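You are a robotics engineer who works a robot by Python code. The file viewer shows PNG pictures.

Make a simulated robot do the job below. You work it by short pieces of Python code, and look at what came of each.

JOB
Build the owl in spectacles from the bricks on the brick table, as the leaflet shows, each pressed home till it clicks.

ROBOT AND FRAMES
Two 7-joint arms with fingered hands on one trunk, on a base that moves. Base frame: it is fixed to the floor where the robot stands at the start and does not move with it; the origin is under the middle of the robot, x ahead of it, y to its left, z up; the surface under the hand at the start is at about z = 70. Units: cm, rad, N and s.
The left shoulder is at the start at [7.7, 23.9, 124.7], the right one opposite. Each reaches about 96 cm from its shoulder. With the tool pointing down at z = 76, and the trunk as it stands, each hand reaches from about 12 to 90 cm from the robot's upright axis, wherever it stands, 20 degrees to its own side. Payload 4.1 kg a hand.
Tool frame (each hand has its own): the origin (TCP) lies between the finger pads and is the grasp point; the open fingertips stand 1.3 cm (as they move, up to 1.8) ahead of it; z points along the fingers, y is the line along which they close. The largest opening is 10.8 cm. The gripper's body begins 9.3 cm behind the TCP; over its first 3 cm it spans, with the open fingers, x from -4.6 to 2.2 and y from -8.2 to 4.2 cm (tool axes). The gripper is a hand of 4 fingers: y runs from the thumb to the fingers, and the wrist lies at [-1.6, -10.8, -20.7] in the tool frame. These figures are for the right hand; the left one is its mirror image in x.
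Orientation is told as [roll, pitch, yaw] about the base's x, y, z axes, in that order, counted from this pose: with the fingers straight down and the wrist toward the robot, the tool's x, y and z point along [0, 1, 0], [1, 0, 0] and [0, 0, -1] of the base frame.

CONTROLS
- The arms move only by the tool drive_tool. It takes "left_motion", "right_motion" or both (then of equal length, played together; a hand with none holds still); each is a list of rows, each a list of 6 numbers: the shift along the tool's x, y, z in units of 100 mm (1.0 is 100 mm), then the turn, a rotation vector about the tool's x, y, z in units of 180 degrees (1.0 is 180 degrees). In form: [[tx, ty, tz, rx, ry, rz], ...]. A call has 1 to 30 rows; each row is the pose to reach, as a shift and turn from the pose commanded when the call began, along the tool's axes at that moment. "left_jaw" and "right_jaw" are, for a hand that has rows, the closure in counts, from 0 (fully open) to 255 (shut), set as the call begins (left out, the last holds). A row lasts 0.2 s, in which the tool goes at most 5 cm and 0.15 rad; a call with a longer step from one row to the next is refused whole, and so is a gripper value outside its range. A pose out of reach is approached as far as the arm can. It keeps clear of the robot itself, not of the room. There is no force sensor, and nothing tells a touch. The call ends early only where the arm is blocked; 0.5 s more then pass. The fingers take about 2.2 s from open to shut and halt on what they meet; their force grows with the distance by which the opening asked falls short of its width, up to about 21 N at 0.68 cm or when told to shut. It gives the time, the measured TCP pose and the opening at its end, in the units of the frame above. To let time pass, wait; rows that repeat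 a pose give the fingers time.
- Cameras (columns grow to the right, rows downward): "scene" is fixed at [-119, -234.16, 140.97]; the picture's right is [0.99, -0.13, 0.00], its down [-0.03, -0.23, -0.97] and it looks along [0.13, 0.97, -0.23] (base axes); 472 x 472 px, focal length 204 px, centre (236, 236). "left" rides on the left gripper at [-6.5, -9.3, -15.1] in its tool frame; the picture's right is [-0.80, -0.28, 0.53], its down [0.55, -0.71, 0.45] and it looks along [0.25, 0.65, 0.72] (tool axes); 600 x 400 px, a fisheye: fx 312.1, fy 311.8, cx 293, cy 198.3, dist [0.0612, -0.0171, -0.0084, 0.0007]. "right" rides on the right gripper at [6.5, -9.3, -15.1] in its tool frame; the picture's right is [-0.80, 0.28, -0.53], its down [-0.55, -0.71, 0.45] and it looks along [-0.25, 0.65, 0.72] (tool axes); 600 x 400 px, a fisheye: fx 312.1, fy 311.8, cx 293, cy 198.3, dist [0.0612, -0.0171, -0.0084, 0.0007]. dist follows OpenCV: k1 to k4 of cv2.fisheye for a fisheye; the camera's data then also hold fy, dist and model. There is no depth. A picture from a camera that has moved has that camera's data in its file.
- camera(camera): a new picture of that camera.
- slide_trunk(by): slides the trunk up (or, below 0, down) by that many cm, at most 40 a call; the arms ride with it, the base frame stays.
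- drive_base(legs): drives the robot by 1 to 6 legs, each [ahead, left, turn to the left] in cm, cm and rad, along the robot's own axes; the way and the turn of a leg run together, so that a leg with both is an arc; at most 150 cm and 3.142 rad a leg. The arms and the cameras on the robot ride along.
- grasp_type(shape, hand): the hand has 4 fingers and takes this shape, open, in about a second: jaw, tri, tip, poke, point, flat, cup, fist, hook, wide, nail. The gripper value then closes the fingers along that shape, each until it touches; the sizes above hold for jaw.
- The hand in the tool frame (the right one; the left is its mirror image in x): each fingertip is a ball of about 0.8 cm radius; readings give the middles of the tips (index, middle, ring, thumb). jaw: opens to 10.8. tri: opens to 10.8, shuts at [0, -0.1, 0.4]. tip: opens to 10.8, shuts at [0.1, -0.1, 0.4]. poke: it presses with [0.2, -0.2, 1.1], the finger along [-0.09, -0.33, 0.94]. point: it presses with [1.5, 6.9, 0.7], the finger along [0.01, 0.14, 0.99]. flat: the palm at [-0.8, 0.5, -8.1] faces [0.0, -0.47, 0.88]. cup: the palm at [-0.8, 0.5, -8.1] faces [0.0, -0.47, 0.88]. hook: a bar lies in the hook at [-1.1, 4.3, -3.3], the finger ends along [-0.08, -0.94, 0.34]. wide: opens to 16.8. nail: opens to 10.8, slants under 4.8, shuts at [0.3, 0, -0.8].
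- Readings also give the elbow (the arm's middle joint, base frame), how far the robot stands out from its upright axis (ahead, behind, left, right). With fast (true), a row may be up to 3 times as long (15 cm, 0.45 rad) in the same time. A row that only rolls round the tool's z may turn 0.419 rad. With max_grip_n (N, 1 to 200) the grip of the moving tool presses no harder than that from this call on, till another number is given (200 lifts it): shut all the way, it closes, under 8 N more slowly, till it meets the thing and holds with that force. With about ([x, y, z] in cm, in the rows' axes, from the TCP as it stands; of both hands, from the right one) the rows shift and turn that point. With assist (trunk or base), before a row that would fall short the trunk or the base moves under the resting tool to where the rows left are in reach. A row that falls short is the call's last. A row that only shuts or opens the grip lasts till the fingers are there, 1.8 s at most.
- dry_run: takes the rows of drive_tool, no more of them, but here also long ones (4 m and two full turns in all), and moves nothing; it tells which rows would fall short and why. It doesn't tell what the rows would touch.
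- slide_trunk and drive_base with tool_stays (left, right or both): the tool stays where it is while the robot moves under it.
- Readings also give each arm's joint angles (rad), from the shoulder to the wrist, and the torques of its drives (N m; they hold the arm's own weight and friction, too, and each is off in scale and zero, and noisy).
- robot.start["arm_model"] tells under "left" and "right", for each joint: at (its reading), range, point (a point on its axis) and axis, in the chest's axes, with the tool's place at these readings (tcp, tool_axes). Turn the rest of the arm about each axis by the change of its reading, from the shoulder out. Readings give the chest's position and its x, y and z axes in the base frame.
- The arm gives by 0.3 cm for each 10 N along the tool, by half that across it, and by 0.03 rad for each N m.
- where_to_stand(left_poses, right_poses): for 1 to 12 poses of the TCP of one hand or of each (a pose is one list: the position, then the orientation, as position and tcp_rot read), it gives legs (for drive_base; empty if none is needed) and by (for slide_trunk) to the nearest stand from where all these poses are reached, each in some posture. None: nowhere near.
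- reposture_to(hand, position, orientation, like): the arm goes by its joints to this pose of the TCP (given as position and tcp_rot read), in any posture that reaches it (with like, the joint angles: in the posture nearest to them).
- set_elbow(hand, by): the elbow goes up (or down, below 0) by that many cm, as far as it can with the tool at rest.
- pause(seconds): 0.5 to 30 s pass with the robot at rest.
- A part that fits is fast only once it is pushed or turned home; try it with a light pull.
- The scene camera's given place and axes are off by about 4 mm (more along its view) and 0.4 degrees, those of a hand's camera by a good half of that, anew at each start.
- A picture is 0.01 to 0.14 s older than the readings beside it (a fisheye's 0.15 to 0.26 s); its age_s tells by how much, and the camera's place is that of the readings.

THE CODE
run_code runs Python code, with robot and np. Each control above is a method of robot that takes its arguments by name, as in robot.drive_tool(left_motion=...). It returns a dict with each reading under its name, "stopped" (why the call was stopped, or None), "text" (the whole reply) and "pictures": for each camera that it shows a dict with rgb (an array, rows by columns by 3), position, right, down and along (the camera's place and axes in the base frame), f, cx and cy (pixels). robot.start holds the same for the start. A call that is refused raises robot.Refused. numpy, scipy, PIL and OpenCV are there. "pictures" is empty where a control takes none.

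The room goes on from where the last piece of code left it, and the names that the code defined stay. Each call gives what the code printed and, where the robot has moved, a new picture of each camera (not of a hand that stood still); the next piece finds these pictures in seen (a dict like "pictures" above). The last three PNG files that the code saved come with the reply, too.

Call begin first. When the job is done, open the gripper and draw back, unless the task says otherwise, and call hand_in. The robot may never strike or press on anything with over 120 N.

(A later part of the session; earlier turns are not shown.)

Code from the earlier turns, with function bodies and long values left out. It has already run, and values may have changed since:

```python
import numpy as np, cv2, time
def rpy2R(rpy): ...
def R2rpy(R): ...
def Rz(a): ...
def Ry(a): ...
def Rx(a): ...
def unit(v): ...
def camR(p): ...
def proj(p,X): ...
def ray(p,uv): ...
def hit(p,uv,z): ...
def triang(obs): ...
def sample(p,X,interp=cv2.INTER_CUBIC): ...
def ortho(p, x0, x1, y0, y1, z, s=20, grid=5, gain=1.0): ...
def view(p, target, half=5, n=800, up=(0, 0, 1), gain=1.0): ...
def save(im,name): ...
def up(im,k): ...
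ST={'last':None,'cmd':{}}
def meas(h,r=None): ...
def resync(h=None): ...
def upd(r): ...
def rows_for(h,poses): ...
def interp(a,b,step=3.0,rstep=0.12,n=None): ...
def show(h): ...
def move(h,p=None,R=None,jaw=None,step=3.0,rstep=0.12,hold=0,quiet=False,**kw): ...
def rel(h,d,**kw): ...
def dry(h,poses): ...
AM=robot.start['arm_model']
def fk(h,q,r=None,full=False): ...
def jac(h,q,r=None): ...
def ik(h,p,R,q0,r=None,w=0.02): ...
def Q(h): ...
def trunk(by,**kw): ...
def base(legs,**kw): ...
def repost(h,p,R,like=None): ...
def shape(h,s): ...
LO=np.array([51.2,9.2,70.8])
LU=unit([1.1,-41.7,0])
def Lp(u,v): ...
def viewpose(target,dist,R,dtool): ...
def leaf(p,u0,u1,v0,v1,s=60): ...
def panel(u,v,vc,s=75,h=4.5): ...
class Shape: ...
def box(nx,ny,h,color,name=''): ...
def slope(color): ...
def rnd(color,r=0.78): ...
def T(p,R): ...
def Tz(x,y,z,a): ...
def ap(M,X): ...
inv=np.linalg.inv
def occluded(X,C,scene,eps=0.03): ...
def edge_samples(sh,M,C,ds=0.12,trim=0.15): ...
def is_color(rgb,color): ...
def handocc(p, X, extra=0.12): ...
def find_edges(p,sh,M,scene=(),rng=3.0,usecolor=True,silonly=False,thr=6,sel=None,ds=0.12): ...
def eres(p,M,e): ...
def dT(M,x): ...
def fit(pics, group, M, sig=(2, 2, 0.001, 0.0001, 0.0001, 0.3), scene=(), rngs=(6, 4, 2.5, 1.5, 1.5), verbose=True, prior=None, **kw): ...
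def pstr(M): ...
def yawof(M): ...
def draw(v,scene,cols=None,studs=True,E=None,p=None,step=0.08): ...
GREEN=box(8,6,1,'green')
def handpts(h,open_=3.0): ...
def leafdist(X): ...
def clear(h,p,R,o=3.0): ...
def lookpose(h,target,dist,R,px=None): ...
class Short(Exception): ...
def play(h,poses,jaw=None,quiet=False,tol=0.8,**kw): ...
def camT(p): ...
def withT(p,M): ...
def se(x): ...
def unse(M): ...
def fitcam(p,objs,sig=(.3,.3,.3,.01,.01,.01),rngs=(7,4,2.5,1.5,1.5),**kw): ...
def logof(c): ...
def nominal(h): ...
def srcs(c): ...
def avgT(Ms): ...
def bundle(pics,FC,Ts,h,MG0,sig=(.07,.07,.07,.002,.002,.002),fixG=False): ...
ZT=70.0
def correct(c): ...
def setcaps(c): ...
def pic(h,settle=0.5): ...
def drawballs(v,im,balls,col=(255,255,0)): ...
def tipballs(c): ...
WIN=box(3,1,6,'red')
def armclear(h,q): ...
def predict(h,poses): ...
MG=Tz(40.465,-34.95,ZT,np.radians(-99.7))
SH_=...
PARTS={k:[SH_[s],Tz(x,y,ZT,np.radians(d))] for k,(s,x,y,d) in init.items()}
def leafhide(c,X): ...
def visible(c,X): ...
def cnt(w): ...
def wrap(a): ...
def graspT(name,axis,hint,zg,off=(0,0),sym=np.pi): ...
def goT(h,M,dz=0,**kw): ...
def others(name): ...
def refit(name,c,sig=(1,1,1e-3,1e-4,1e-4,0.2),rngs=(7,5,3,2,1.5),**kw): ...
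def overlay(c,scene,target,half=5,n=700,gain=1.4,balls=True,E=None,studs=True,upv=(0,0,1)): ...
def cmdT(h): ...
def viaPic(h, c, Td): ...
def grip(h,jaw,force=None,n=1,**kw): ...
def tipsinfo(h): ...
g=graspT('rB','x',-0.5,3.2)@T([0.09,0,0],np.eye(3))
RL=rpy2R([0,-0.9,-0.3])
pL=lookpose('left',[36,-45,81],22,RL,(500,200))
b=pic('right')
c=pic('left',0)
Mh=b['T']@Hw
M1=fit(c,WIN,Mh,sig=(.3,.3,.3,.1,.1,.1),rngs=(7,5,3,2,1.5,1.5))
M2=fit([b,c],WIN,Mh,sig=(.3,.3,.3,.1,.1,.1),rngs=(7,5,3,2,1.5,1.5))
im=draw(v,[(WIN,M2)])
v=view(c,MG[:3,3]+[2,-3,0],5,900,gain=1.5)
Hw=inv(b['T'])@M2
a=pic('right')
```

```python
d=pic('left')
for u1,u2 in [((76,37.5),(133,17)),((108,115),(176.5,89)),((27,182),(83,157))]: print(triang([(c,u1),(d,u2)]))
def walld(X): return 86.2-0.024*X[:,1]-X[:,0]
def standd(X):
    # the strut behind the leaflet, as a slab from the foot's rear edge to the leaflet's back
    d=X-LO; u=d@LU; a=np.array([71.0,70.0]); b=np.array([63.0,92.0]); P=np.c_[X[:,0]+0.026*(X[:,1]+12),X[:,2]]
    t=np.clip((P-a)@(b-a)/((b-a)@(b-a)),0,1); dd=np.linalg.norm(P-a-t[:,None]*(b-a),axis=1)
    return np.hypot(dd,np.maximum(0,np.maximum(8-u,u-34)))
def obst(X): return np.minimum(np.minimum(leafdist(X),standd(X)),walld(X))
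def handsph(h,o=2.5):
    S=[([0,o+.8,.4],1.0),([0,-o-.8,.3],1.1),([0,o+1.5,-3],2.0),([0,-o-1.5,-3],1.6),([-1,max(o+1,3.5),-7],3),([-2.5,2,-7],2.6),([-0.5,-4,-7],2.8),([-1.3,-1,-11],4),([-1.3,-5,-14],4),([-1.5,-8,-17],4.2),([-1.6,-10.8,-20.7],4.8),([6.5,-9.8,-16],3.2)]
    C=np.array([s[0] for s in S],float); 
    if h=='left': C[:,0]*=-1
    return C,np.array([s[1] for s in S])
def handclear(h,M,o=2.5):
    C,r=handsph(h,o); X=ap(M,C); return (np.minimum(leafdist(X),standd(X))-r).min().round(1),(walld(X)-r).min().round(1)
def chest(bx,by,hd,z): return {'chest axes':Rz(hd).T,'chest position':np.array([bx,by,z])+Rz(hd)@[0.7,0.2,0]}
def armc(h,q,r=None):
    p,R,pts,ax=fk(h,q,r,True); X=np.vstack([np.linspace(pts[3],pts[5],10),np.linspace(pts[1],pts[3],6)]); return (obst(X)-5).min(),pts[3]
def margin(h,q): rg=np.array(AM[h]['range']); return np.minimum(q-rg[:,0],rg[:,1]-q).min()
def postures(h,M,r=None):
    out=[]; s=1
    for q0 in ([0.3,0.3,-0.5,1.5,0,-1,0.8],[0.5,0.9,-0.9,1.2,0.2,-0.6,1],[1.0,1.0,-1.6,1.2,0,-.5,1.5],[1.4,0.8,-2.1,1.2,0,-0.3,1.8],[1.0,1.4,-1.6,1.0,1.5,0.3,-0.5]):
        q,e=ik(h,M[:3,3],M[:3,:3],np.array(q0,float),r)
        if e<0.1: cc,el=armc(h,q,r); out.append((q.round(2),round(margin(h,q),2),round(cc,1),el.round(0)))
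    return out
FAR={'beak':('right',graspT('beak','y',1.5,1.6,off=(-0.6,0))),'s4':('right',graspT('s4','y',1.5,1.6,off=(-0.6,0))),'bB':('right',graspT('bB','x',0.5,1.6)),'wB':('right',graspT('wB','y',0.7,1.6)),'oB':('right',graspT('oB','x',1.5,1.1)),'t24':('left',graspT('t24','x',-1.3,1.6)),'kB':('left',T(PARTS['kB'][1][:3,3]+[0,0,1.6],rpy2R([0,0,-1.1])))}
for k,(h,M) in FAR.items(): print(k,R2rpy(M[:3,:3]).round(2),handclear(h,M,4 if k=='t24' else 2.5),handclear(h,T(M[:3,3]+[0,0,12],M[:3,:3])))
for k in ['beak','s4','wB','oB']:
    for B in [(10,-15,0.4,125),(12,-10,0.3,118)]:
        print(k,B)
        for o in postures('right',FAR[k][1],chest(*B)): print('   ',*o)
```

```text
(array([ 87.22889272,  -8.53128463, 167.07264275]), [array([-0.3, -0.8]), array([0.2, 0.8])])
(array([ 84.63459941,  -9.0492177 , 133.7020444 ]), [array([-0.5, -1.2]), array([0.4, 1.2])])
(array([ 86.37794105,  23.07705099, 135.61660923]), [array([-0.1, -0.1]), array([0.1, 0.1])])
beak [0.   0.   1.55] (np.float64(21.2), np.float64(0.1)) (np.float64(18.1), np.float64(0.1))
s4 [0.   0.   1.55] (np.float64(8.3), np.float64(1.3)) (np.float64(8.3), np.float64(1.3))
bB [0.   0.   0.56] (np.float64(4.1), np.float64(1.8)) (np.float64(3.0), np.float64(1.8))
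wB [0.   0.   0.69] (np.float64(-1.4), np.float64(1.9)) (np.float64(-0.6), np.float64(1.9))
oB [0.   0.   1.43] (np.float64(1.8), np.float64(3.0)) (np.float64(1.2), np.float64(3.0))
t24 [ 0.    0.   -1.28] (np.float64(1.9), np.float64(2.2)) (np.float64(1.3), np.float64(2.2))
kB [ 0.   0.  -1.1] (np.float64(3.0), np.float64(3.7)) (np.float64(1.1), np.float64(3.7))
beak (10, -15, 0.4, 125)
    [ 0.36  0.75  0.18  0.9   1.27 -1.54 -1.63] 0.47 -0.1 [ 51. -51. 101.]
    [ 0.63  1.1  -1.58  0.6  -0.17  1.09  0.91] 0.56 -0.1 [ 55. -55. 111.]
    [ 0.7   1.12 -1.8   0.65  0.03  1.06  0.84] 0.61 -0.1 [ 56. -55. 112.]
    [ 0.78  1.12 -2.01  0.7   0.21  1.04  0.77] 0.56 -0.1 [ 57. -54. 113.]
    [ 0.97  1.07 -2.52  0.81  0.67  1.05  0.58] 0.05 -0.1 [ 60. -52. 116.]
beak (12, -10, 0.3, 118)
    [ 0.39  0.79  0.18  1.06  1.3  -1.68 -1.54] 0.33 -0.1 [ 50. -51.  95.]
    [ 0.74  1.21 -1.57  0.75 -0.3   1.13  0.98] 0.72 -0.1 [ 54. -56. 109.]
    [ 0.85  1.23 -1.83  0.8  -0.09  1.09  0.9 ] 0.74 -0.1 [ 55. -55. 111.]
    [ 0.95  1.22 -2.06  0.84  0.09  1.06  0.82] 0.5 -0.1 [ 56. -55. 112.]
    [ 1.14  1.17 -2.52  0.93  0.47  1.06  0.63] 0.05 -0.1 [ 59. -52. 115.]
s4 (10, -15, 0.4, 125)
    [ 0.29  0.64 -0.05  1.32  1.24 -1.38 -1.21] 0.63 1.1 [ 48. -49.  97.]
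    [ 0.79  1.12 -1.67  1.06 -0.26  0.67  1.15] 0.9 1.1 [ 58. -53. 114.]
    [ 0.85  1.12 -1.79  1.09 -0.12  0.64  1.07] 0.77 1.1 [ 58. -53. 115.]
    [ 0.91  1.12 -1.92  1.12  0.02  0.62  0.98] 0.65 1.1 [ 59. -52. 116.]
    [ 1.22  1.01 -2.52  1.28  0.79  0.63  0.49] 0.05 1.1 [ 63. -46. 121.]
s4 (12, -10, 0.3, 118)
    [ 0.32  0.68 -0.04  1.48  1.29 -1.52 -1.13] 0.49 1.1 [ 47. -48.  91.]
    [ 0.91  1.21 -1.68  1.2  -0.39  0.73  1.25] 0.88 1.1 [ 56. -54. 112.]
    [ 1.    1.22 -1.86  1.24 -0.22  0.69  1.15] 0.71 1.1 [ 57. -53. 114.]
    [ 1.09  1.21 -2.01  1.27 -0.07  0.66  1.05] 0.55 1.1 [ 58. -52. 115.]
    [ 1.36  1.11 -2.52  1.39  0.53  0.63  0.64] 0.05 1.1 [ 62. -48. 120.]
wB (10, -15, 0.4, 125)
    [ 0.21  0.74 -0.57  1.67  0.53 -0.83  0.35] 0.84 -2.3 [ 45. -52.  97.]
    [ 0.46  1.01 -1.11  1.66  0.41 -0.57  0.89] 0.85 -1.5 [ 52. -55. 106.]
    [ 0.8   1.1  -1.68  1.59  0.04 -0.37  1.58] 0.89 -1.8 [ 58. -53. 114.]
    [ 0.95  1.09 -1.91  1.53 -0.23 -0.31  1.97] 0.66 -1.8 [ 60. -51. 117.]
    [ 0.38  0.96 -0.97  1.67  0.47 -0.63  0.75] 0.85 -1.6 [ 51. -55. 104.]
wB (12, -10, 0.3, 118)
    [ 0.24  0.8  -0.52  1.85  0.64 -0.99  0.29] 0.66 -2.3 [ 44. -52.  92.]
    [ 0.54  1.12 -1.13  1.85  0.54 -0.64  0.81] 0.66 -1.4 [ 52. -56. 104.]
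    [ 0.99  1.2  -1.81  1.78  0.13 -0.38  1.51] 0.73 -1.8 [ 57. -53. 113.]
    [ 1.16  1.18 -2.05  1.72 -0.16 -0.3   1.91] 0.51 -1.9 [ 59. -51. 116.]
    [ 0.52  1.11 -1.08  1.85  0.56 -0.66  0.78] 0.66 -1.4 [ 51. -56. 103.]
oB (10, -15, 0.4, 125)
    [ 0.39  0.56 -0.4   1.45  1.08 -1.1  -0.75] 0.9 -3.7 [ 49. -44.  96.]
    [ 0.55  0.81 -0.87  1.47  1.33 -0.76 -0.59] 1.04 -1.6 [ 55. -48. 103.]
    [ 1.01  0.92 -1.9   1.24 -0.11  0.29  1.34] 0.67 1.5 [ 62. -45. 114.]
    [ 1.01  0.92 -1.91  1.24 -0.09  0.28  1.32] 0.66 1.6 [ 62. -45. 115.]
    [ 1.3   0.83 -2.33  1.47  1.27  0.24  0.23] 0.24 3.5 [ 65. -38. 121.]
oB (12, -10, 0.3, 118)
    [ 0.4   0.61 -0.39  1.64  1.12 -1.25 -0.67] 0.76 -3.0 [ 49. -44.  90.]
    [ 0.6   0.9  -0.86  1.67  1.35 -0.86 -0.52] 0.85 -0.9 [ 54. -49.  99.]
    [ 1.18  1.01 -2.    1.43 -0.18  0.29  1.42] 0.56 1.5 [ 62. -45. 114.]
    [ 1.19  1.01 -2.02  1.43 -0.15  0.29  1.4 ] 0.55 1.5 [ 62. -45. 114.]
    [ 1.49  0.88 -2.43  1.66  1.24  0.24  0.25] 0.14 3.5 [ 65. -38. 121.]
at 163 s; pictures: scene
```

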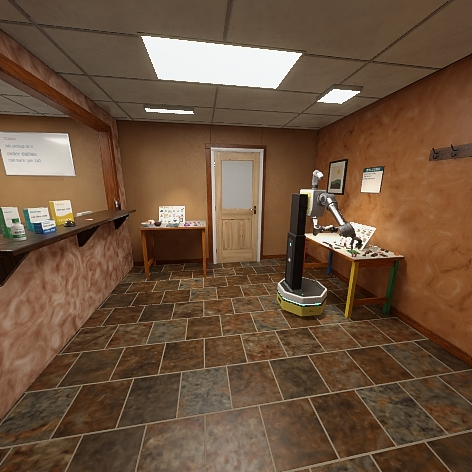

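```python
def armc(h,q,r=None):
    p,R,pts,ax=fk(h,q,r,True); X=np.vstack([np.linspace(pts[3],pts[5],10)[:-1],np.linspace(pts[1],pts[3],6)]); return (obst(X)-5).min(),pts[3]
for k in ['oB']:
    for B in [(14,-13,0.6,140),(14,-13,0.6,128),(14,-13,0.9,130),(14,-13,0.3,135)]:
        print(k,B)
        for o in postures('right',FAR[k][1],chest(*B))[2:]: print('   ',*o)
move('right',[38,-52,84],[0,0,1.3])
move('left',[38,-18,94],[0,-0.9,-0.55])
a=pic('right'); d=pic('left',0)
C,r=handsph('right',3); p,R,pts,ax=fk('right',Q('right'),full=True); print(Q('right'),pts.round(1))
v=view(d,ap(a['T'],[0,-6,-14]),24,1100,gain=1.5); im=drawballs(v,v['rgb'].copy(),list(zip(ap(a['T'],C),r))+[(x,5) for x in np.linspace(pts[3],pts[5],6)]); save(im,'a.png')
```

```text
oB (14, -13, 0.6, 140)
    [ 0.48  0.88 -1.49  1.01 -0.02  0.3   0.97] 0.98 2.0 [ 62. -41. 117.]
    [ 0.48  0.89 -1.5   1.02 -0.    0.29  0.96] 0.98 2.0 [ 62. -41. 117.]
    [ 0.8   0.89 -2.04  1.25  1.34  0.29 -0.04] 0.53 4.4 [ 68. -35. 123.]
oB (14, -13, 0.6, 128)
    [ 0.62  1.18 -1.59  1.45 -0.13  0.15  1.19] 0.97 2.8 [ 66. -46. 116.]
    [ 0.61  1.18 -1.58  1.45 -0.16  0.16  1.22] 0.99 2.8 [ 66. -46. 116.]
    [ 0.61  1.2  -1.47  1.68  1.18 -0.15 -0.11] 0.83 2.9 [ 66. -46. 116.]
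oB (14, -13, 0.9, 130)
    [-0.07  1.29 -0.96  1.5  -0.08  0.16  1.02] 1.01 2.8 [ 65. -44. 117.]
    [-0.08  1.28 -0.95  1.49 -0.12  0.17  1.06] 1.02 2.7 [ 65. -44. 117.]
    [-0.03  1.33 -0.95  1.71  1.14 -0.06 -0.14] 0.8 3.4 [ 66. -44. 119.]
oB (14, -13, 0.3, 135)
    [ 0.85  0.68 -1.84  0.97 -0.09  0.34  1.18] 0.72 1.3 [ 61. -42. 116.]
    [ 0.86  0.68 -1.86  0.98 -0.05  0.33  1.15] 0.7 1.4 [ 61. -42. 116.]
    [ 1.12  0.6  -2.33  1.21  1.23  0.3   0.23] 0.24 3.6 [ 65. -36. 122.]
{"right joints allow a turn about the tool's z of": [0.0, 0.0]}
right t=166 p [ 38.1  -51.89  83.97] rpy [0.008, -0.006, 1.299] err [ 0.1   0.11 -0.03] [ 0.008  0.006 -0.001] w 5.99
{"left joints allow a turn about the tool's z of": [2.443, -2.618]}
left t=168 p [ 37.97 -17.97  93.89] rpy [0.0, -0.895, -0.546] err [-0.03  0.03 -0.11] [0.003 0.004 0.004] w 0.0
[ 1.508  1.141 -2.496  1.998  1.272  0.204 -0.145] [[ -3.4 -38.3 129.8]
 [ -1.3 -45.1 131.7]
 [  6.4 -53.4 133.8]
 [ 25.5 -72.4 135.8]
 [ 28.8 -69.8 125.6]
 [ 36.7 -62.7 104.8]
 [ 37.6 -59.5 100.4]]
at 168 s; pictures: scene, right, left, a.png
```

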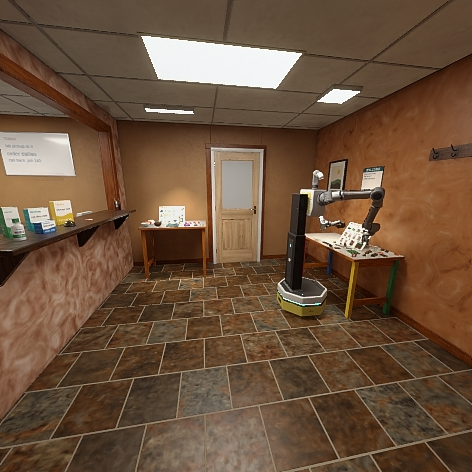

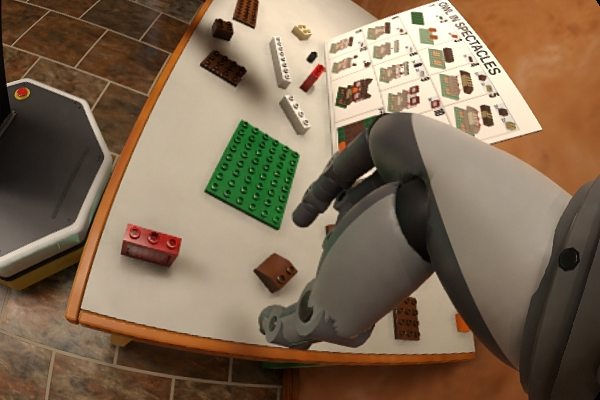

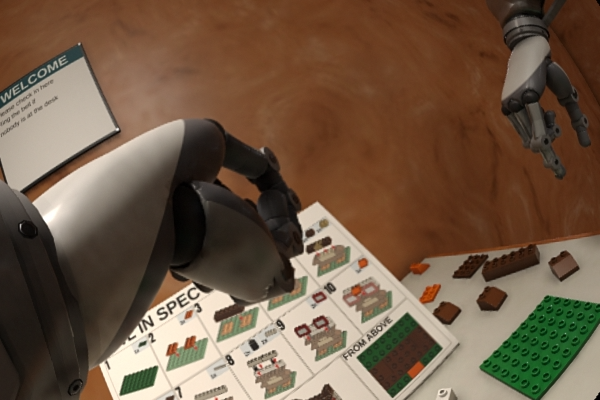

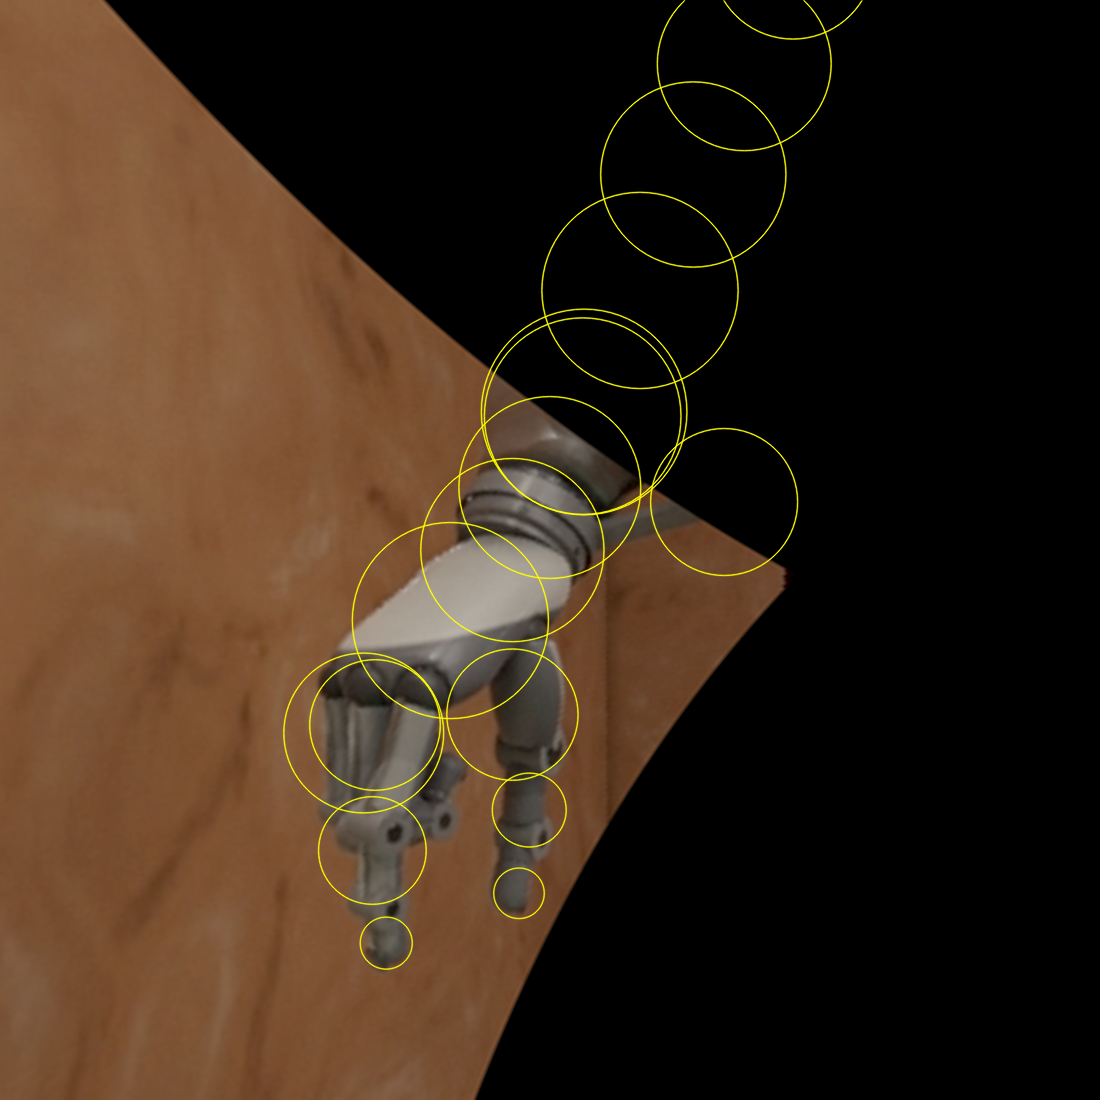

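```python
RL2=rpy2R([0,-1.2,-0.9]); print(dry('left',[([40,-16,102],RL2)]))
move('left',[40,-16,102],RL2)
a=pic('right'); d=pic('left',0)
C,r=handsph('right',3); p,R,pts,ax=fk('right',Q('right'),full=True)
v=view(d,ap(a['T'],[0,-9,-24]),24,1100,gain=1.7); im=drawballs(v,v['rgb'].copy(),list(zip(ap(a['T'],C),r))[-5:]+[(x,5) for x in np.linspace(pts[3],pts[5],6)]); save(im,'a.png')
```

```text
every row is in reach
left fingertips at the last pose, as now bent (base frame): [[38.6, -15.5, 103.6], [37.2, -10.6, 103.4], [38.0, -9.0, 103.4], [38.0, -14.8, 105.1]]
{"left joints allow a turn about the tool's z of": [4.712, -2.967]}
left t=170 p [ 40.24 -16.05 102.21] rpy [0.006, -1.201, -0.909] err [ 0.24 -0.05  0.21] [ 0.001 -0.002 -0.003] w 0.0
at 170 s; pictures: scene, left, a.png
```

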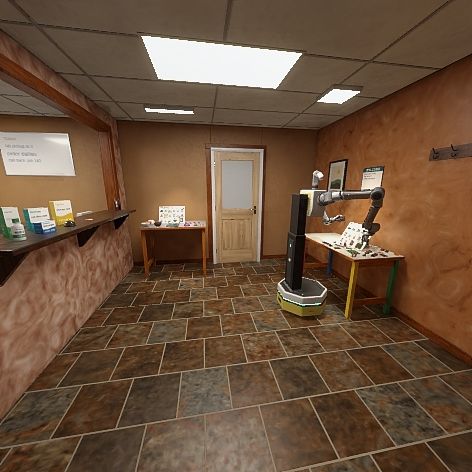

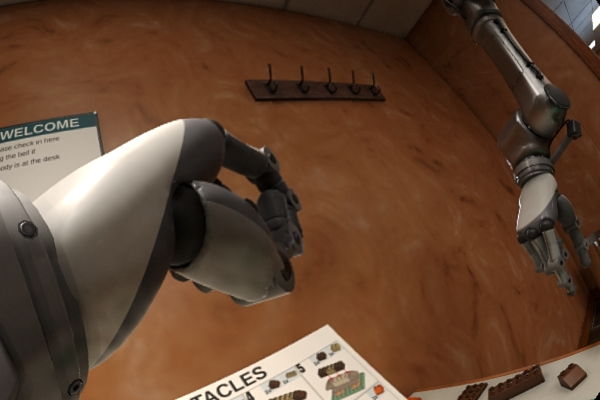

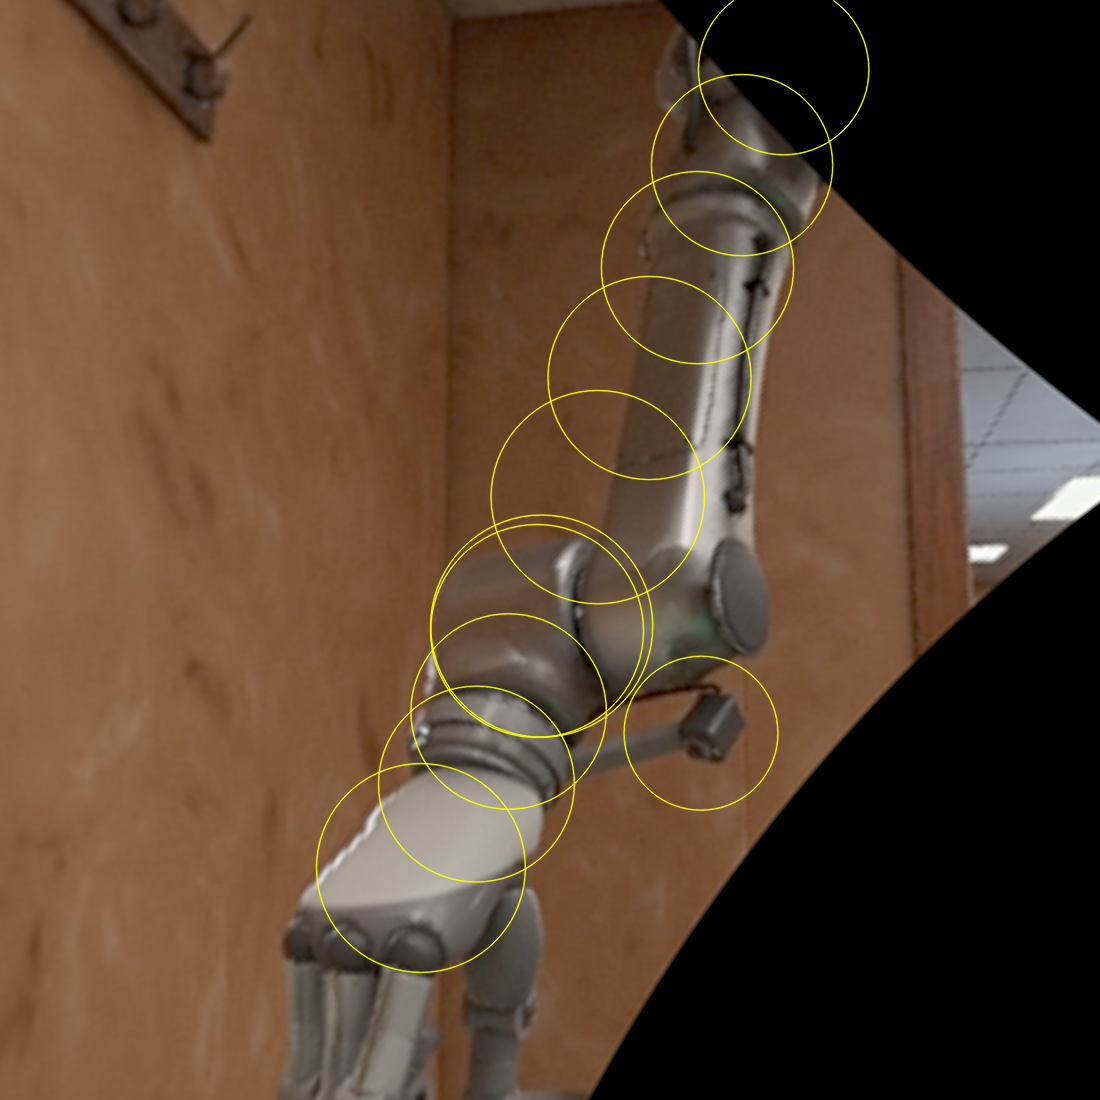

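```python
print(ax[5].round(2),ax[4].round(2),ax[3].round(2),ax[6].round(2))
def armsph(h,q,r=None):
    p,R,pts,ax=fk(h,q,r,True); sg=ASG[h]; w=pts[5]; a6=ax[5]*sg; a5=unit(pts[4]-w)
    S=[(w+a6*t,rr) for t,rr in[(-1,4.3),(3,4.3),(7,3.9)]]
    S+=[(w+a6*(6.8-t*0.24)+a5*t,3.8) for t in(4,8,12,16,20)]
    S+=[(x,5.5) for x in np.linspace(pts[4],pts[3],3)]+[(pts[3]+ax[3]*t,6) for t in(-4,4)]+[(x,5.5) for x in np.linspace(pts[1],pts[3],6)]
    return np.array([s[0] for s in S]),np.array([s[1] for s in S])
ASG={'right':float(np.sign(ax[5]@v['right']))}; print(ASG)
pl,Rl,ptl,axl=fk('left',Q('right'),full=True); print(axl[5].round(2),ptl[5],pts[5])
Cs,rs=armsph('right',Q('right'))
save(drawballs(v,v['rgb'].copy(),list(zip(Cs,rs))[:11]),'a.png')
```

```text
[ 0.92 -0.38 -0.09] [ 0.09  0.43 -0.9 ] [0.63 0.68 0.38] [ 0.16  0.58 -0.8 ]
{'right': -1.0}
[-0.92 -0.38  0.09] [ 36.64526512  19.18855947 104.70271594] [ 36.64877622 -62.74979141 104.82766678]
at 170 s; pictures: a.png
```

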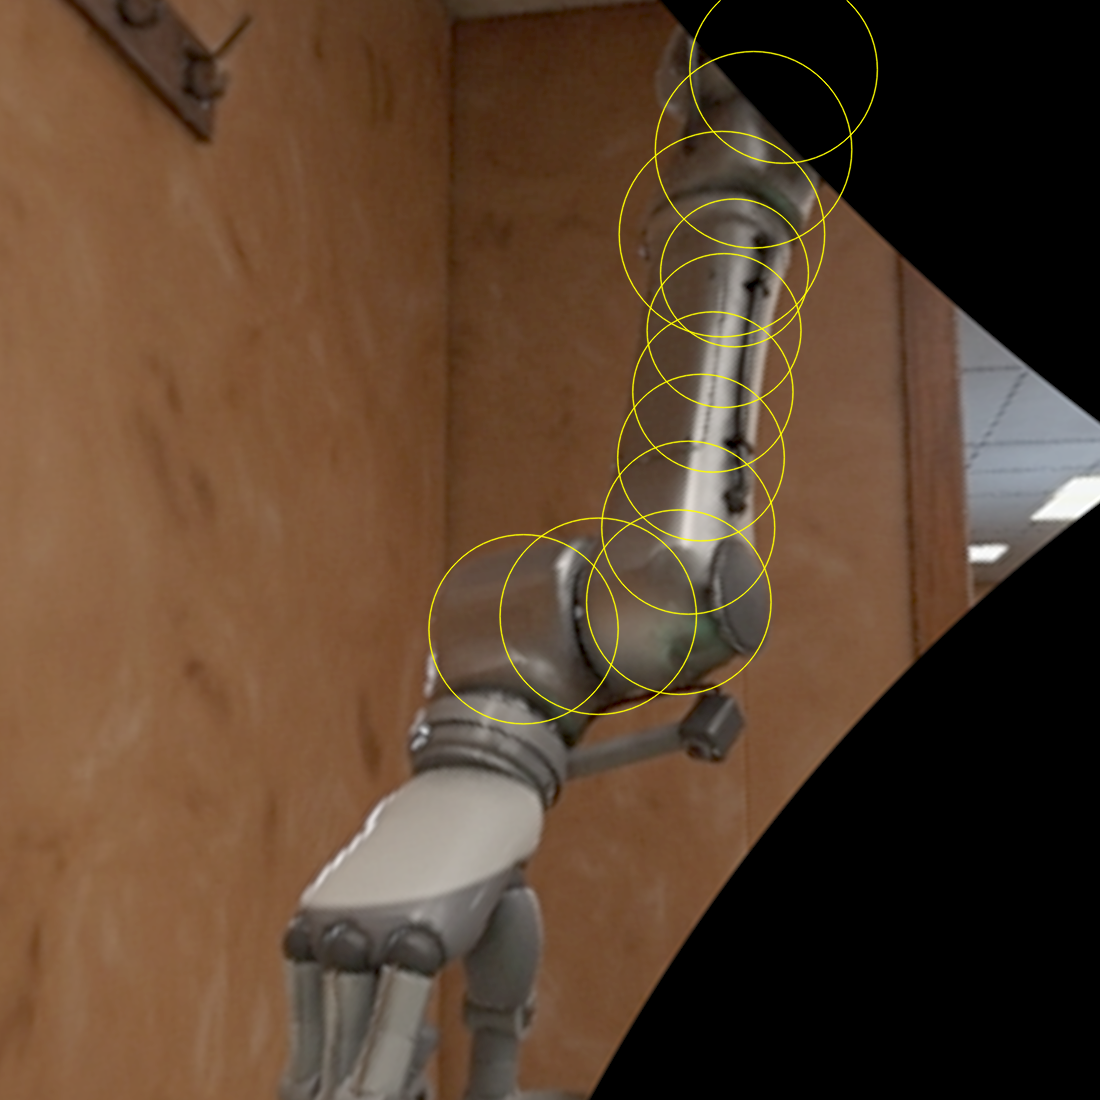

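```python
ASG['left']=1.0
def handsph(h,o=2.5):
    S=[([0,o+.8,.4],1.0),([0,-o-.8,.3],1.1),([0,o+1.5,-3],2.0),([0,-o-1.5,-3],1.6),([0,max(o,3.),-7],2.4),([-2.8,2.5,-7],2.3),([-0.5,-4,-7],2.6),([-1.3,-1,-11],3.8),([-1.3,-5,-14],3.8),([-1.5,-8,-17],4.0),([6.5,-9.8,-16],2.0),([3.5,-8,-15.5],1.2)]
    C=np.array([s[0] for s in S],float); 
    if h=='left': C[:,0]*=-1
    return C,np.array([s[1] for s in S])
def fullclear(h,q,r=None,o=2.5):
    p,R=fk(h,q,r); C1,r1=handsph(h,o); C2,r2=armsph(h,q,r); X=np.vstack([C1@R.T+p,C2]); rr=np.r_[r1,r2]
    return float((leafdist(X)-rr).min()),float((standd(X)-rr).min()),float((walld(X)-rr).min()),float((C2[:,2]-r2).min())
def postures(h,M,r=None):
    out=[]
    for q0 in ([0.3,0.3,-0.5,1.5,0,-1,0.8],[0.5,0.9,-0.9,1.2,0.2,-0.6,1],[1.0,1.0,-1.6,1.2,0,.5,1.5],[1.4,0.8,-2.1,1.2,0,0.3,1.8],[1.0,1.4,-1.6,1.0,1.5,0.3,-0.5],[0.5,1,-1.2,1.2,2.5,-0.5,-1.5],[1,1,-1.8,1.2,-2.6,-0.5,-2.3]):
        q,e=ik(h,M[:3,3],M[:3,:3],np.array(q0,float),r)
        if e<0.1: out.append((q.round(2),round(margin(h,q),2),np.round(fullclear(h,q,r),1),fk(h,q,r,True)[2][3].round(0)))
    return out
for k in ['oB']:
    for B in [(14,-13,0.6,130),(10,-15,0.4,125),(40,-87,1.2,125)]:
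        print(k,B)
        for o in postures('right',FAR[k][1],chest(*B)): print('   ',*o)
for k in ['t24','kB']:
    for B in [(14,5,-0.4,130),(14,20,-0.4,130),(14,30,-0.6,125)]:
        print(k,B)
        for o in postures('left',FAR[k][1],chest(*B)): print('   ',*o)
```

```text
oB (14, -13, 0.6, 130)
    [ 0.07  0.74 -0.35  1.6   1.14 -0.89 -0.71] 0.91 [-3.7  3.   2.9 87.1] [ 52. -46. 102.]
    [ 0.62  1.14 -1.62  1.44  0.08  0.13  0.99] 0.95 [ 2.2  3.   2.9 84.4] [ 66. -45. 117.]
    [ 0.57  1.13 -1.53  1.37 -0.22  0.19  1.24] 1.03 [ 3.3  3.   2.9 83.9] [ 65. -45. 116.]
    [ 0.57  1.13 -1.54  1.38 -0.2   0.18  1.22] 1.03 [ 3.2  3.   2.9 83.9] [ 65. -45. 116.]
    [ 0.61  1.16 -1.49  1.63  1.23 -0.12 -0.16] 0.89 [ 0.2  3.   2.9 87.4] [ 66. -45. 117.]
    [ 0.32  1.07 -0.97  1.62  1.31 -0.43 -0.46] 0.89 [-0.6  3.   2.9 87.2] [ 61. -48. 112.]
    [ 1.07  1.04 -2.07  1.31 -2.62 -0.26 -2.25] 0.24 [ 6.2  3.  -0.5 87. ] [ 71. -35. 123.]
oB (10, -15, 0.4, 125)
    [ 0.39  0.56 -0.4   1.45  1.08 -1.1  -0.75] 0.9 [-3.7  1.9  2.9 87.1] [ 49. -44.  96.]
    [ 0.55  0.81 -0.87  1.47  1.33 -0.76 -0.59] 1.04 [-3.5  3.   2.9 87.2] [ 55. -48. 103.]
    [ 0.98  0.92 -1.85  1.21 -0.22  0.31  1.42] 0.72 [ 3.2  3.   2.9 83.7] [ 62. -45. 114.]
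    [ 1.    0.92 -1.88  1.23 -0.14  0.29  1.36] 0.68 [ 3.   3.   2.9 83.8] [ 62. -45. 114.]
    [ 1.3   0.83 -2.33  1.47  1.27  0.24  0.23] 0.24 [ 0.   3.   2.9 86.9] [ 65. -38. 121.]
    [ 1.21  0.87 -1.95  1.38  2.56 -0.2  -1.17] 0.3 [ 5.   3.   2.9 86.9] [ 65. -40. 120.]
    [ 1.36  0.73 -2.28  1.16 -2.7  -0.36 -1.96] 0.16 [ 6.2  3.   1.1 86.9] [ 66. -34. 122.]
oB (40, -87, 1.2, 125)
    [ 0.88  0.09 -0.66  0.57  0.43 -0.66  0.37] 0.49 [ 3.3  3.   2.9 86.4] [ 73. -58. 102.]
    [ 0.93  0.2  -1.07  0.64  0.65 -0.59  0.6 ] 0.6 [ 4.6  3.   2.9 85.5] [ 76. -58. 104.]
    [ 1.15  0.29 -1.88  0.72  0.98 -0.35  1.11] 0.68 [ 6.2  3.   1.1 84.1] [ 79. -55. 109.]
    [ 1.29  0.22 -2.52  0.71  0.94 -0.08  1.74] 0.05 [ 6.2  3.   1.1 83.7] [ 77. -53. 113.]
    [ 1.02  0.27 -1.46  0.69  0.83 -0.5   0.83] 0.65 [ 5.6  3.   2.9 84.8] [ 78. -57. 106.]
    [ 0.94  0.2  -1.09  0.64  0.66 -0.59  0.61] 0.6 [ 4.6  3.   2.9 85.5] [ 76. -58. 104.]
t24 (14, 5, -0.4, 130)
    [ 0.46  0.48 -0.74  1.39  0.85 -0.82 -0.3 ] 0.88 [-1.2  3.1  2.  87.8] [ 54.  30. 100.]
    [ 0.94  0.72 -1.77  1.37  0.61 -0.17  0.72] 0.79 [ 2.3  3.1  2.  85.6] [ 66.  30. 114.]
    [ 1.    0.7  -1.92  1.21 -0.1   0.01  1.52] 0.64 [ 5.8  3.1  2.  84.2] [ 66.  28. 115.]
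    [ 1.    0.7  -1.91  1.19 -0.2   0.03  1.61] 0.65 [ 5.8  3.1  2.  84.2] [ 66.  28. 115.]
    [ 0.77  0.7  -1.41  1.41  0.89 -0.4   0.21] 1.1 [ 0.2  3.1  2.  87.5] [ 63.  32. 109.]
    [ 1.3   0.55 -2.17  1.3   2.81  0.08 -1.04] 0.05 [ 5.3  3.1  2.  87.5] [ 69.  19. 123.]
    [ 1.31  0.53 -2.23  1.09 -2.5  -0.13 -1.97] 0.33 [ 5.8  3.1  1.1 87.4] [ 69.  18. 122.]
t24 (14, 20, -0.4, 130)
    [ 0.67  0.16 -0.75  1.    0.75 -0.78 -0.28] 0.56 [-1.2  3.1  2.  87.8] [ 55.  30. 101.]
    [ 0.84  0.33 -1.27  1.04  0.96 -0.53  0.06] 0.73 [-0.2  3.1  2.  87.9] [ 61.  32. 106.]
    [ 1.14  0.33 -2.11  0.85  0.07  0.09  1.67] 0.46 [ 5.8  3.1  2.  84.2] [ 65.  29. 114.]
    [ 1.13  0.33 -2.1   0.84  0.01  0.1   1.72] 0.47 [ 5.8  3.1  2.  84.2] [ 65.  29. 114.]
    [ 0.95  0.36 -1.53  1.05  1.01 -0.39  0.25] 0.76 [ 0.4  3.1  2.  87.4] [ 63.  32. 110.]
    [ 1.35  0.18 -2.27  0.91  2.81 -0.04 -0.76] 0.05 [ 3.   3.1  2.  87.6] [ 64.  21. 120.]
t24 (14, 30, -0.6, 125)
    [ 0.68  0.25 -0.7   1.1   0.65 -0.85 -0.05] 0.65 [ 0.2  3.1  2.  88. ] [59. 34. 98.]
    [ 0.86  0.44 -1.22  1.14  0.84 -0.61  0.31] 0.84 [ 2.   3.1  2.  87.1] [ 65.  36. 103.]
    [ 1.25  0.45 -2.16  1.02  0.24 -0.03  1.71] 0.4 [ 5.8  3.1  2.  84.2] [ 69.  30. 114.]
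    [ 1.25  0.45 -2.17  0.98  0.07  0.01  1.88] 0.39 [ 5.8  3.1  2.  84.4] [ 69.  30. 114.]
    [ 0.96  0.48 -1.43  1.15  0.88 -0.49  0.48] 0.88 [ 2.6  3.1  2.  86.5] [ 67.  35. 106.]
    [ 1.48  0.24 -2.41  1.03  2.81  0.05 -0.48] 0.05 [ 1.7  3.1  2.  87.7] [ 65.  21. 120.]
kB (14, 5, -0.4, 130)
    [ 0.3   0.77 -0.83  1.64  0.74 -0.66  0.03] 0.87 [ 2.1  7.   3.5 87.9] [ 52.  42. 103.]
    [ 0.62  0.96 -1.44  1.59  0.42 -0.31  0.73] 0.92 [ 4.2  7.   3.5 85.6] [ 60.  42. 112.]
    [ 0.79  0.97 -1.74  1.47 -0.19 -0.14  1.5 ] 0.82 [ 4.2  7.   3.5 84.2] [ 63.  40. 115.]
    [ 0.81  0.97 -1.77  1.43 -0.36 -0.11  1.69] 0.79 [ 4.2  7.   3.5 84.2] [ 63.  40. 116.]
    [ 0.45  0.9  -1.15  1.63  0.64 -0.47  0.35] 0.88 [ 3.8  7.   3.5 87. ] [ 56.  43. 108.]
    [ 1.24  0.82 -2.16  1.57  2.81  0.27 -1.08] 0.05 [ 3.2  7.   3.5 87.5] [ 69.  29. 124.]
    [ 1.09  0.9  -1.92  1.36 -2.45  0.05 -2.28] 0.41 [ 4.2  7.   2.8 87.5] [ 68.  34. 121.]
kB (14, 20, -0.4, 130)
    [ 0.44  0.46 -0.84  1.44  0.57 -0.78  0.11] 0.86 [ 2.5  7.   3.5 87.8] [53. 44. 99.]
    [ 0.69  0.65 -1.35  1.44  0.51 -0.52  0.64] 1.05 [ 4.2  7.   3.5 85.9] [ 61.  46. 107.]
    [ 1.    0.67 -1.91  1.34  0.02 -0.26  1.54] 0.66 [ 4.2  7.   3.5 84.2] [ 66.  42. 114.]
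    [ 1.05  0.66 -2.01  1.29 -0.19 -0.21  1.83] 0.56 [ 4.2  7.   3.5 84.3] [ 67.  41. 116.]
    [ 0.62  0.61 -1.22  1.45  0.55 -0.58  0.49] 1.01 [ 4.2  7.   3.5 86.4] [ 59.  46. 105.]
    [ 1.44  0.36 -2.45  1.39  2.81  0.37 -0.58] 0.05 [ 1.2  7.   3.5 87.7] [ 68.  26. 125.]
    [ 1.21  0.58 -2.    1.17 -2.31  0.13 -2.19] 0.55 [ 4.2  7.   3.1 87.5] [ 69.  36. 120.]
kB (14, 30, -0.6, 125)
    [ 0.41  0.48 -0.72  1.56  0.46 -0.93  0.29] 0.88 [ 3.4  7.   3.5 85.9] [57. 48. 94.]
    [ 0.65  0.72 -1.2   1.57  0.46 -0.7   0.76] 0.95 [ 4.2  7.   3.5 85.5] [ 65.  49. 102.]
    [ 1.06  0.79 -1.9   1.5   0.14 -0.41  1.6 ] 0.67 [ 4.2  7.   3.5 84.2] [ 71.  44. 113.]
    [ 1.18  0.76 -2.1   1.46 -0.07 -0.35  1.95] 0.47 [ 4.2  7.   3.5 84.5] [ 72.  41. 116.]
    [ 0.63  0.71 -1.17  1.57  0.47 -0.71  0.72] 0.95 [ 4.2  7.   3.5 85.6] [ 65.  49. 102.]
    [ 1.2   0.74 -1.82  1.31 -2.32  0.32 -2.16] 0.54 [ 4.2  7.   3.2 87.5] [ 72.  40. 117.]
at 170 s; pictures: none, as the robot has not moved
```

```python
def nat(h,p,rpy,q0=None):
    q0=np.array(q0 if q0 is not None else [0.2,0.6,-0.6,1.8,0.2,-1.2,0.8])
    q,e=ik(h,np.array(p,float),rpy2R(rpy) if np.ndim(rpy)==1 else rpy,q0); print('nat',q.round(2),round(e,2)); return repost(h,p,rpy,like=q)
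move('left',[36,0,102],[0,-0.5,-0.4],quiet=True)
nat('left',[32,12,98],[0,0,0])
move('right',[38,-55,95],quiet=True)
nat('right',[42,-50,92],[0,0,0.3])
base([[13,2,0]])
shape('right','tri')
g=graspT('oA','x',0.4,1.3)
print(predict('right',[(g[:3,3]+[0,0,5],g[:3,:3])]))
goT('right',g,12,jaw=cnt(4.6),quiet=True); print(np.round(fullclear('right',Q('right')),1))
goT('right',g,4); print(Q('right'),np.round(fullclear('right',Q('right')),1))
a=pic('right'); refit('oA',a); tipsinfo('right')
save(overlay(a,[PARTS['oA']],PARTS['oA'][1][:3,3]+[0,0,2],5,700,E=fit.E),'a.png')
```

```text
nat [ 0.35 -0.35  0.55  2.46 -0.2  -1.96 -0.63] 1.88
Traceback (most recent call last):
  File "code38", line 6, in <module>
    nat('left',[32,12,98],[0,0,0])
    ~~~^^^^^^^^^^^^^^^^^^^^^^^^^^^
  File "code38", line 4, in nat
    q,e=ik(h,np.array(p,float),rpy2R(rpy) if np.ndim(rpy)==1 else rpy,q0); print('nat',q.round(2),round(e,2)); return repost(h,p,rpy,like=q)
                                                                                                                      ~~~~~~^^^^^^^^^^^^^^^^
Refused: it found no way there; nothing moved
at 173 s; pictures: scene, left
```

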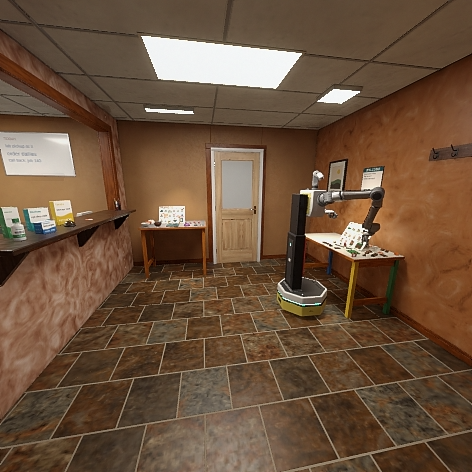

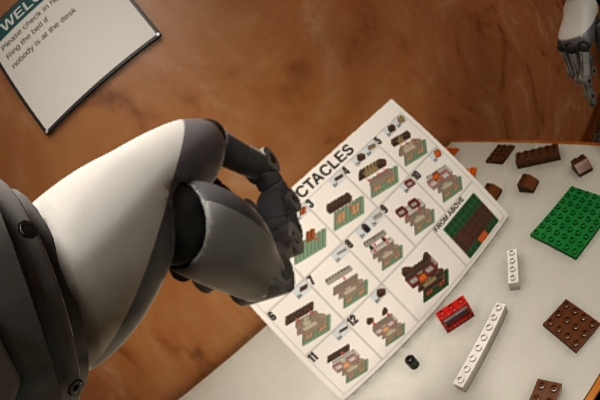

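```python
nat('left',[30,22,86],[0,0,0])
move('right',[38,-55,92],quiet=True)
nat('right',[40,-52,88],[0,0,0.3])
base([[13,2,0]])
shape('right','tri')
g=graspT('oA','x',0.4,1.3)
move('right',[60,-50,86],g[:3,:3],jaw=cnt(4.6),quiet=True); print(Q('right'),np.round(fullclear('right',Q('right')),1))
q,e=ik('right',g[:3,3],g[:3,:3],Q('right')); print(q.round(2),np.round(fullclear('right',q),1))
```

```text
nat [-0.4   0.98 -0.18  2.27  0.4  -0.96  0.67] 0.0
None [-0.41   0.986 -0.168  2.269  0.407 -0.955  0.667] [-13.76, 33.16, 108.74]
left t=177 p [30.05 21.99 86.03] rpy [0.001, 0.0, -0.002] err [0. 0. 0.] [0. 0. 0.] w 0.0
nat [ 0.08  0.93 -0.52  2.22  0.48 -1.11  0.6 ] 0.0
None [ 0.075  0.932 -0.522  2.224  0.475 -1.112  0.602] [1.87, -75.69, 105.89]
right t=182 p [ 39.95 -52.06  87.98] rpy [0.001, 0.001, 0.302] err [0. 0. 0.] [0. 0. 0.] w 5.99
None [2.63, -19.98, -0.001] [42.87, 23.94, 86.05] [52.91, -49.89, 88.09]
[ 0.262  0.916 -0.592  1.983  0.668 -0.983  0.387] [13.8 21.9 21.8 97.5]
[ 0.46  0.51 -0.77  1.33  0.53 -0.74  0.28] [ 5.4 13.1 12.4 86.9]
at 186 s; pictures: scene, right, left
```

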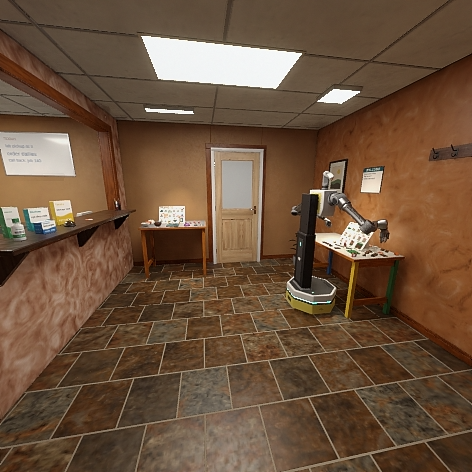

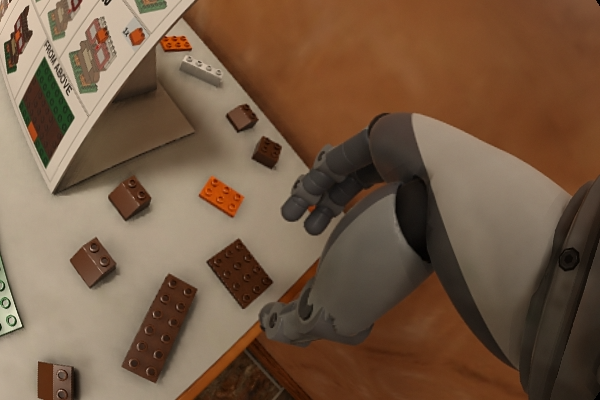

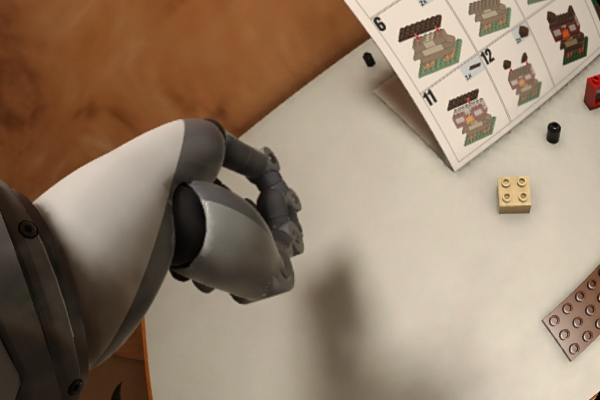

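```python
def torq(h,n=3):
    ts=[]
    for i in range(n):
        r=upd(robot.pause(seconds=0.5)); ts.append(r[h+'_joint torques'])
    return np.mean(ts,0)
def force(h,t,t0):
    J=jac(h,Q(h))[:3]/100; w=np.array([1,1,1,1,2,2,2.])
    return -np.linalg.lstsq(J.T*w[:,None],(t-t0)*w,rcond=None)[0]
goT('right',g,4); print(Q('right'),np.round(fullclear('right',Q('right')),1))
a=pic('right'); refit('oA',a); tipsinfo('right')
g=viaPic('right',a,graspT('oA','x',0.4,1.3)); gA=g.copy()
goT('right',g,0.7,step=1,quiet=True); t0=torq('right')
for dz in (0.4,0.2,0.05,-0.1,-0.25):
    goT('right',g,dz,quiet=True); t=torq('right'); print(dz+1.3,meas('right')[0],force('right',t,t0).round(1),ST['last']['right_fingertips'])
b=pic('right')
save(overlay(b,[PARTS['oA']],PARTS['oA'][1][:3,3]+[0,0,1],5,800),'a.png')
```

```text
{"right joints allow a turn about the tool's z of": [2.443, -1.571]}
right t=188 p [ 68.99 -40.79  75.25] rpy [0.003, -0.001, 0.436] err [-0.06  0.03 -0.05] [ 0.003  0.    -0.004] w 4.69
[ 0.456  0.56  -0.744  1.473  0.531 -0.836  0.323] [ 6.7 13.3 12.6 90.9]
fit [69.242 -40.909 70.000 | 0.0 -0.0 25.80] n 118 med 0.06 sd [0.006 0.007 0.001 0.    0.    0.004]
w 4.69 [[0.94, 3.11, 0.33], [-1.02, 3.13, 0.44], [-2.68, -0.89, -6.03], [-0.31, -3.1, 0.32]]
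1.7000000000000002 [ 69.19 -41.06  71.72] [-0.2  0.1  0.1] [[0.94, 3.11, 0.33], [-1.02, 3.13, 0.44], [-2.68, -0.89, -6.03], [-0.31, -3.1, 0.32]]
1.5 [ 69.16 -40.94  71.65] [-0.4  0.   0.2] [[0.94, 3.11, 0.33], [-1.02, 3.13, 0.44], [-2.68, -0.89, -6.03], [-0.31, -3.1, 0.32]]
1.35 [ 69.11 -40.99  71.3 ] [-0.9 -0.1  0.9] [[0.94, 3.11, 0.33], [-1.02, 3.13, 0.44], [-2.68, -0.89, -6.03], [-0.31, -3.1, 0.32]]
1.2 [ 69.21 -40.99  71.33] [ 0.2 -0.3  3.6] [[1.02, 2.92, 0.48], [-1.02, 3.13, 0.44], [-2.68, -0.89, -6.03], [-0.31, -3.1, 0.32]]
1.05 [ 69.28 -40.92  71.23] [-3.   0.1 10.4] [[0.82, 3.0, 0.44], [-0.84, 3.1, 0.42], [-2.68, -0.89, -6.03], [-0.23, -3.18, 0.21]]
at 202 s; pictures: scene, right, a.png
```

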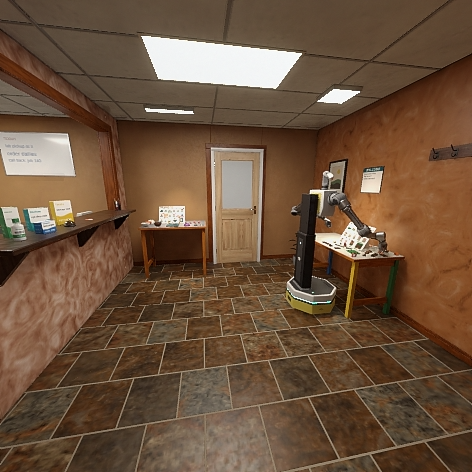

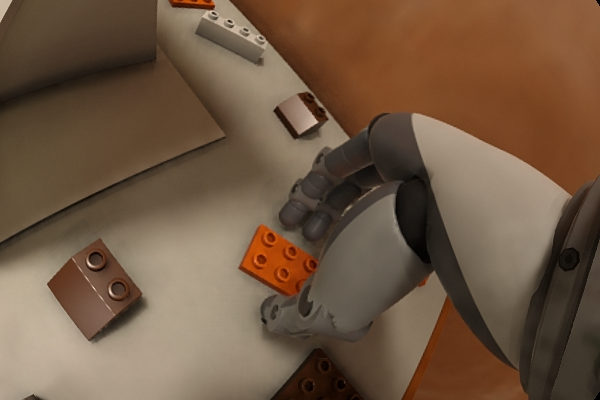

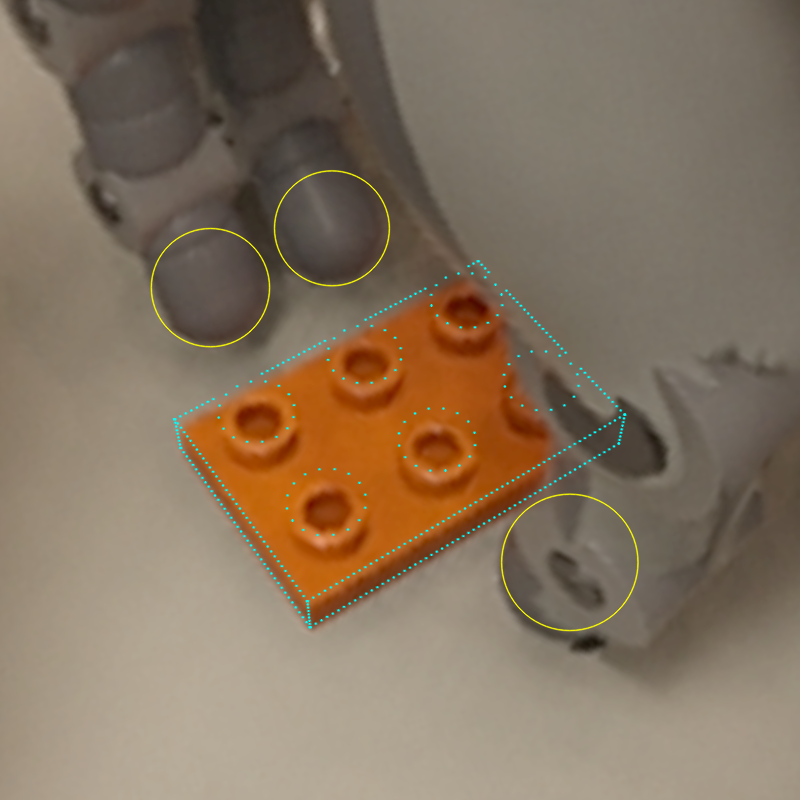

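```python
goT('right',g,0.0,quiet=True)
grip('right',255,force=5,n=3); tipsinfo('right'); t=torq('right'); print(force('right',t,t0).round(1)); tipsinfo('right')
rel('right',[0,0,3],step=0.6,quiet=True); tipsinfo('right')
b=pic('right')
def held0(name,c,gT):
    H=inv(gT)@PARTS[name][1]; return H
H=inv(graspT('oA','x',0.4,1.3))@PARTS['oA'][1]
Mh=fit(b,SH_['o23'],b['T']@H,sig=(.3,.3,.1,.1,.1,.1)); print(pstr(inv(b['T'])@Mh))
save(overlay(b,[(SH_['o23'],Mh)],Mh[:3,3]+[0,0,1],5,800,E=fit.E),'a.png')
```

```text
w 2.71 [[0.96, 2.15, 0.32], [-0.95, 1.98, 0.46], [-2.68, -0.89, -6.03], [-0.05, -2.33, 0.39]]
[-1.3 -0.   4.6]
w 2.45 [[0.83, 1.86, 0.44], [-0.8, 1.92, 0.37], [-2.67, -0.62, -6.85], [-0.07, -2.19, 0.32]]
w 0.29 [[0.95, 1.07, 0.43], [-0.98, 0.65, 0.54], [-2.68, -0.8, -6.02], [0.02, -1.16, 0.3]]
fit [68.805 -41.032 73.022 | -8.2 8.4 30.31] n 67 med 0.24 sd [0.072 0.04  0.099 0.037 0.039 0.015]
[0.010 -0.189 1.305 | 171.9 -8.2 85.76]
at 208 s; pictures: scene, right, a.png
```

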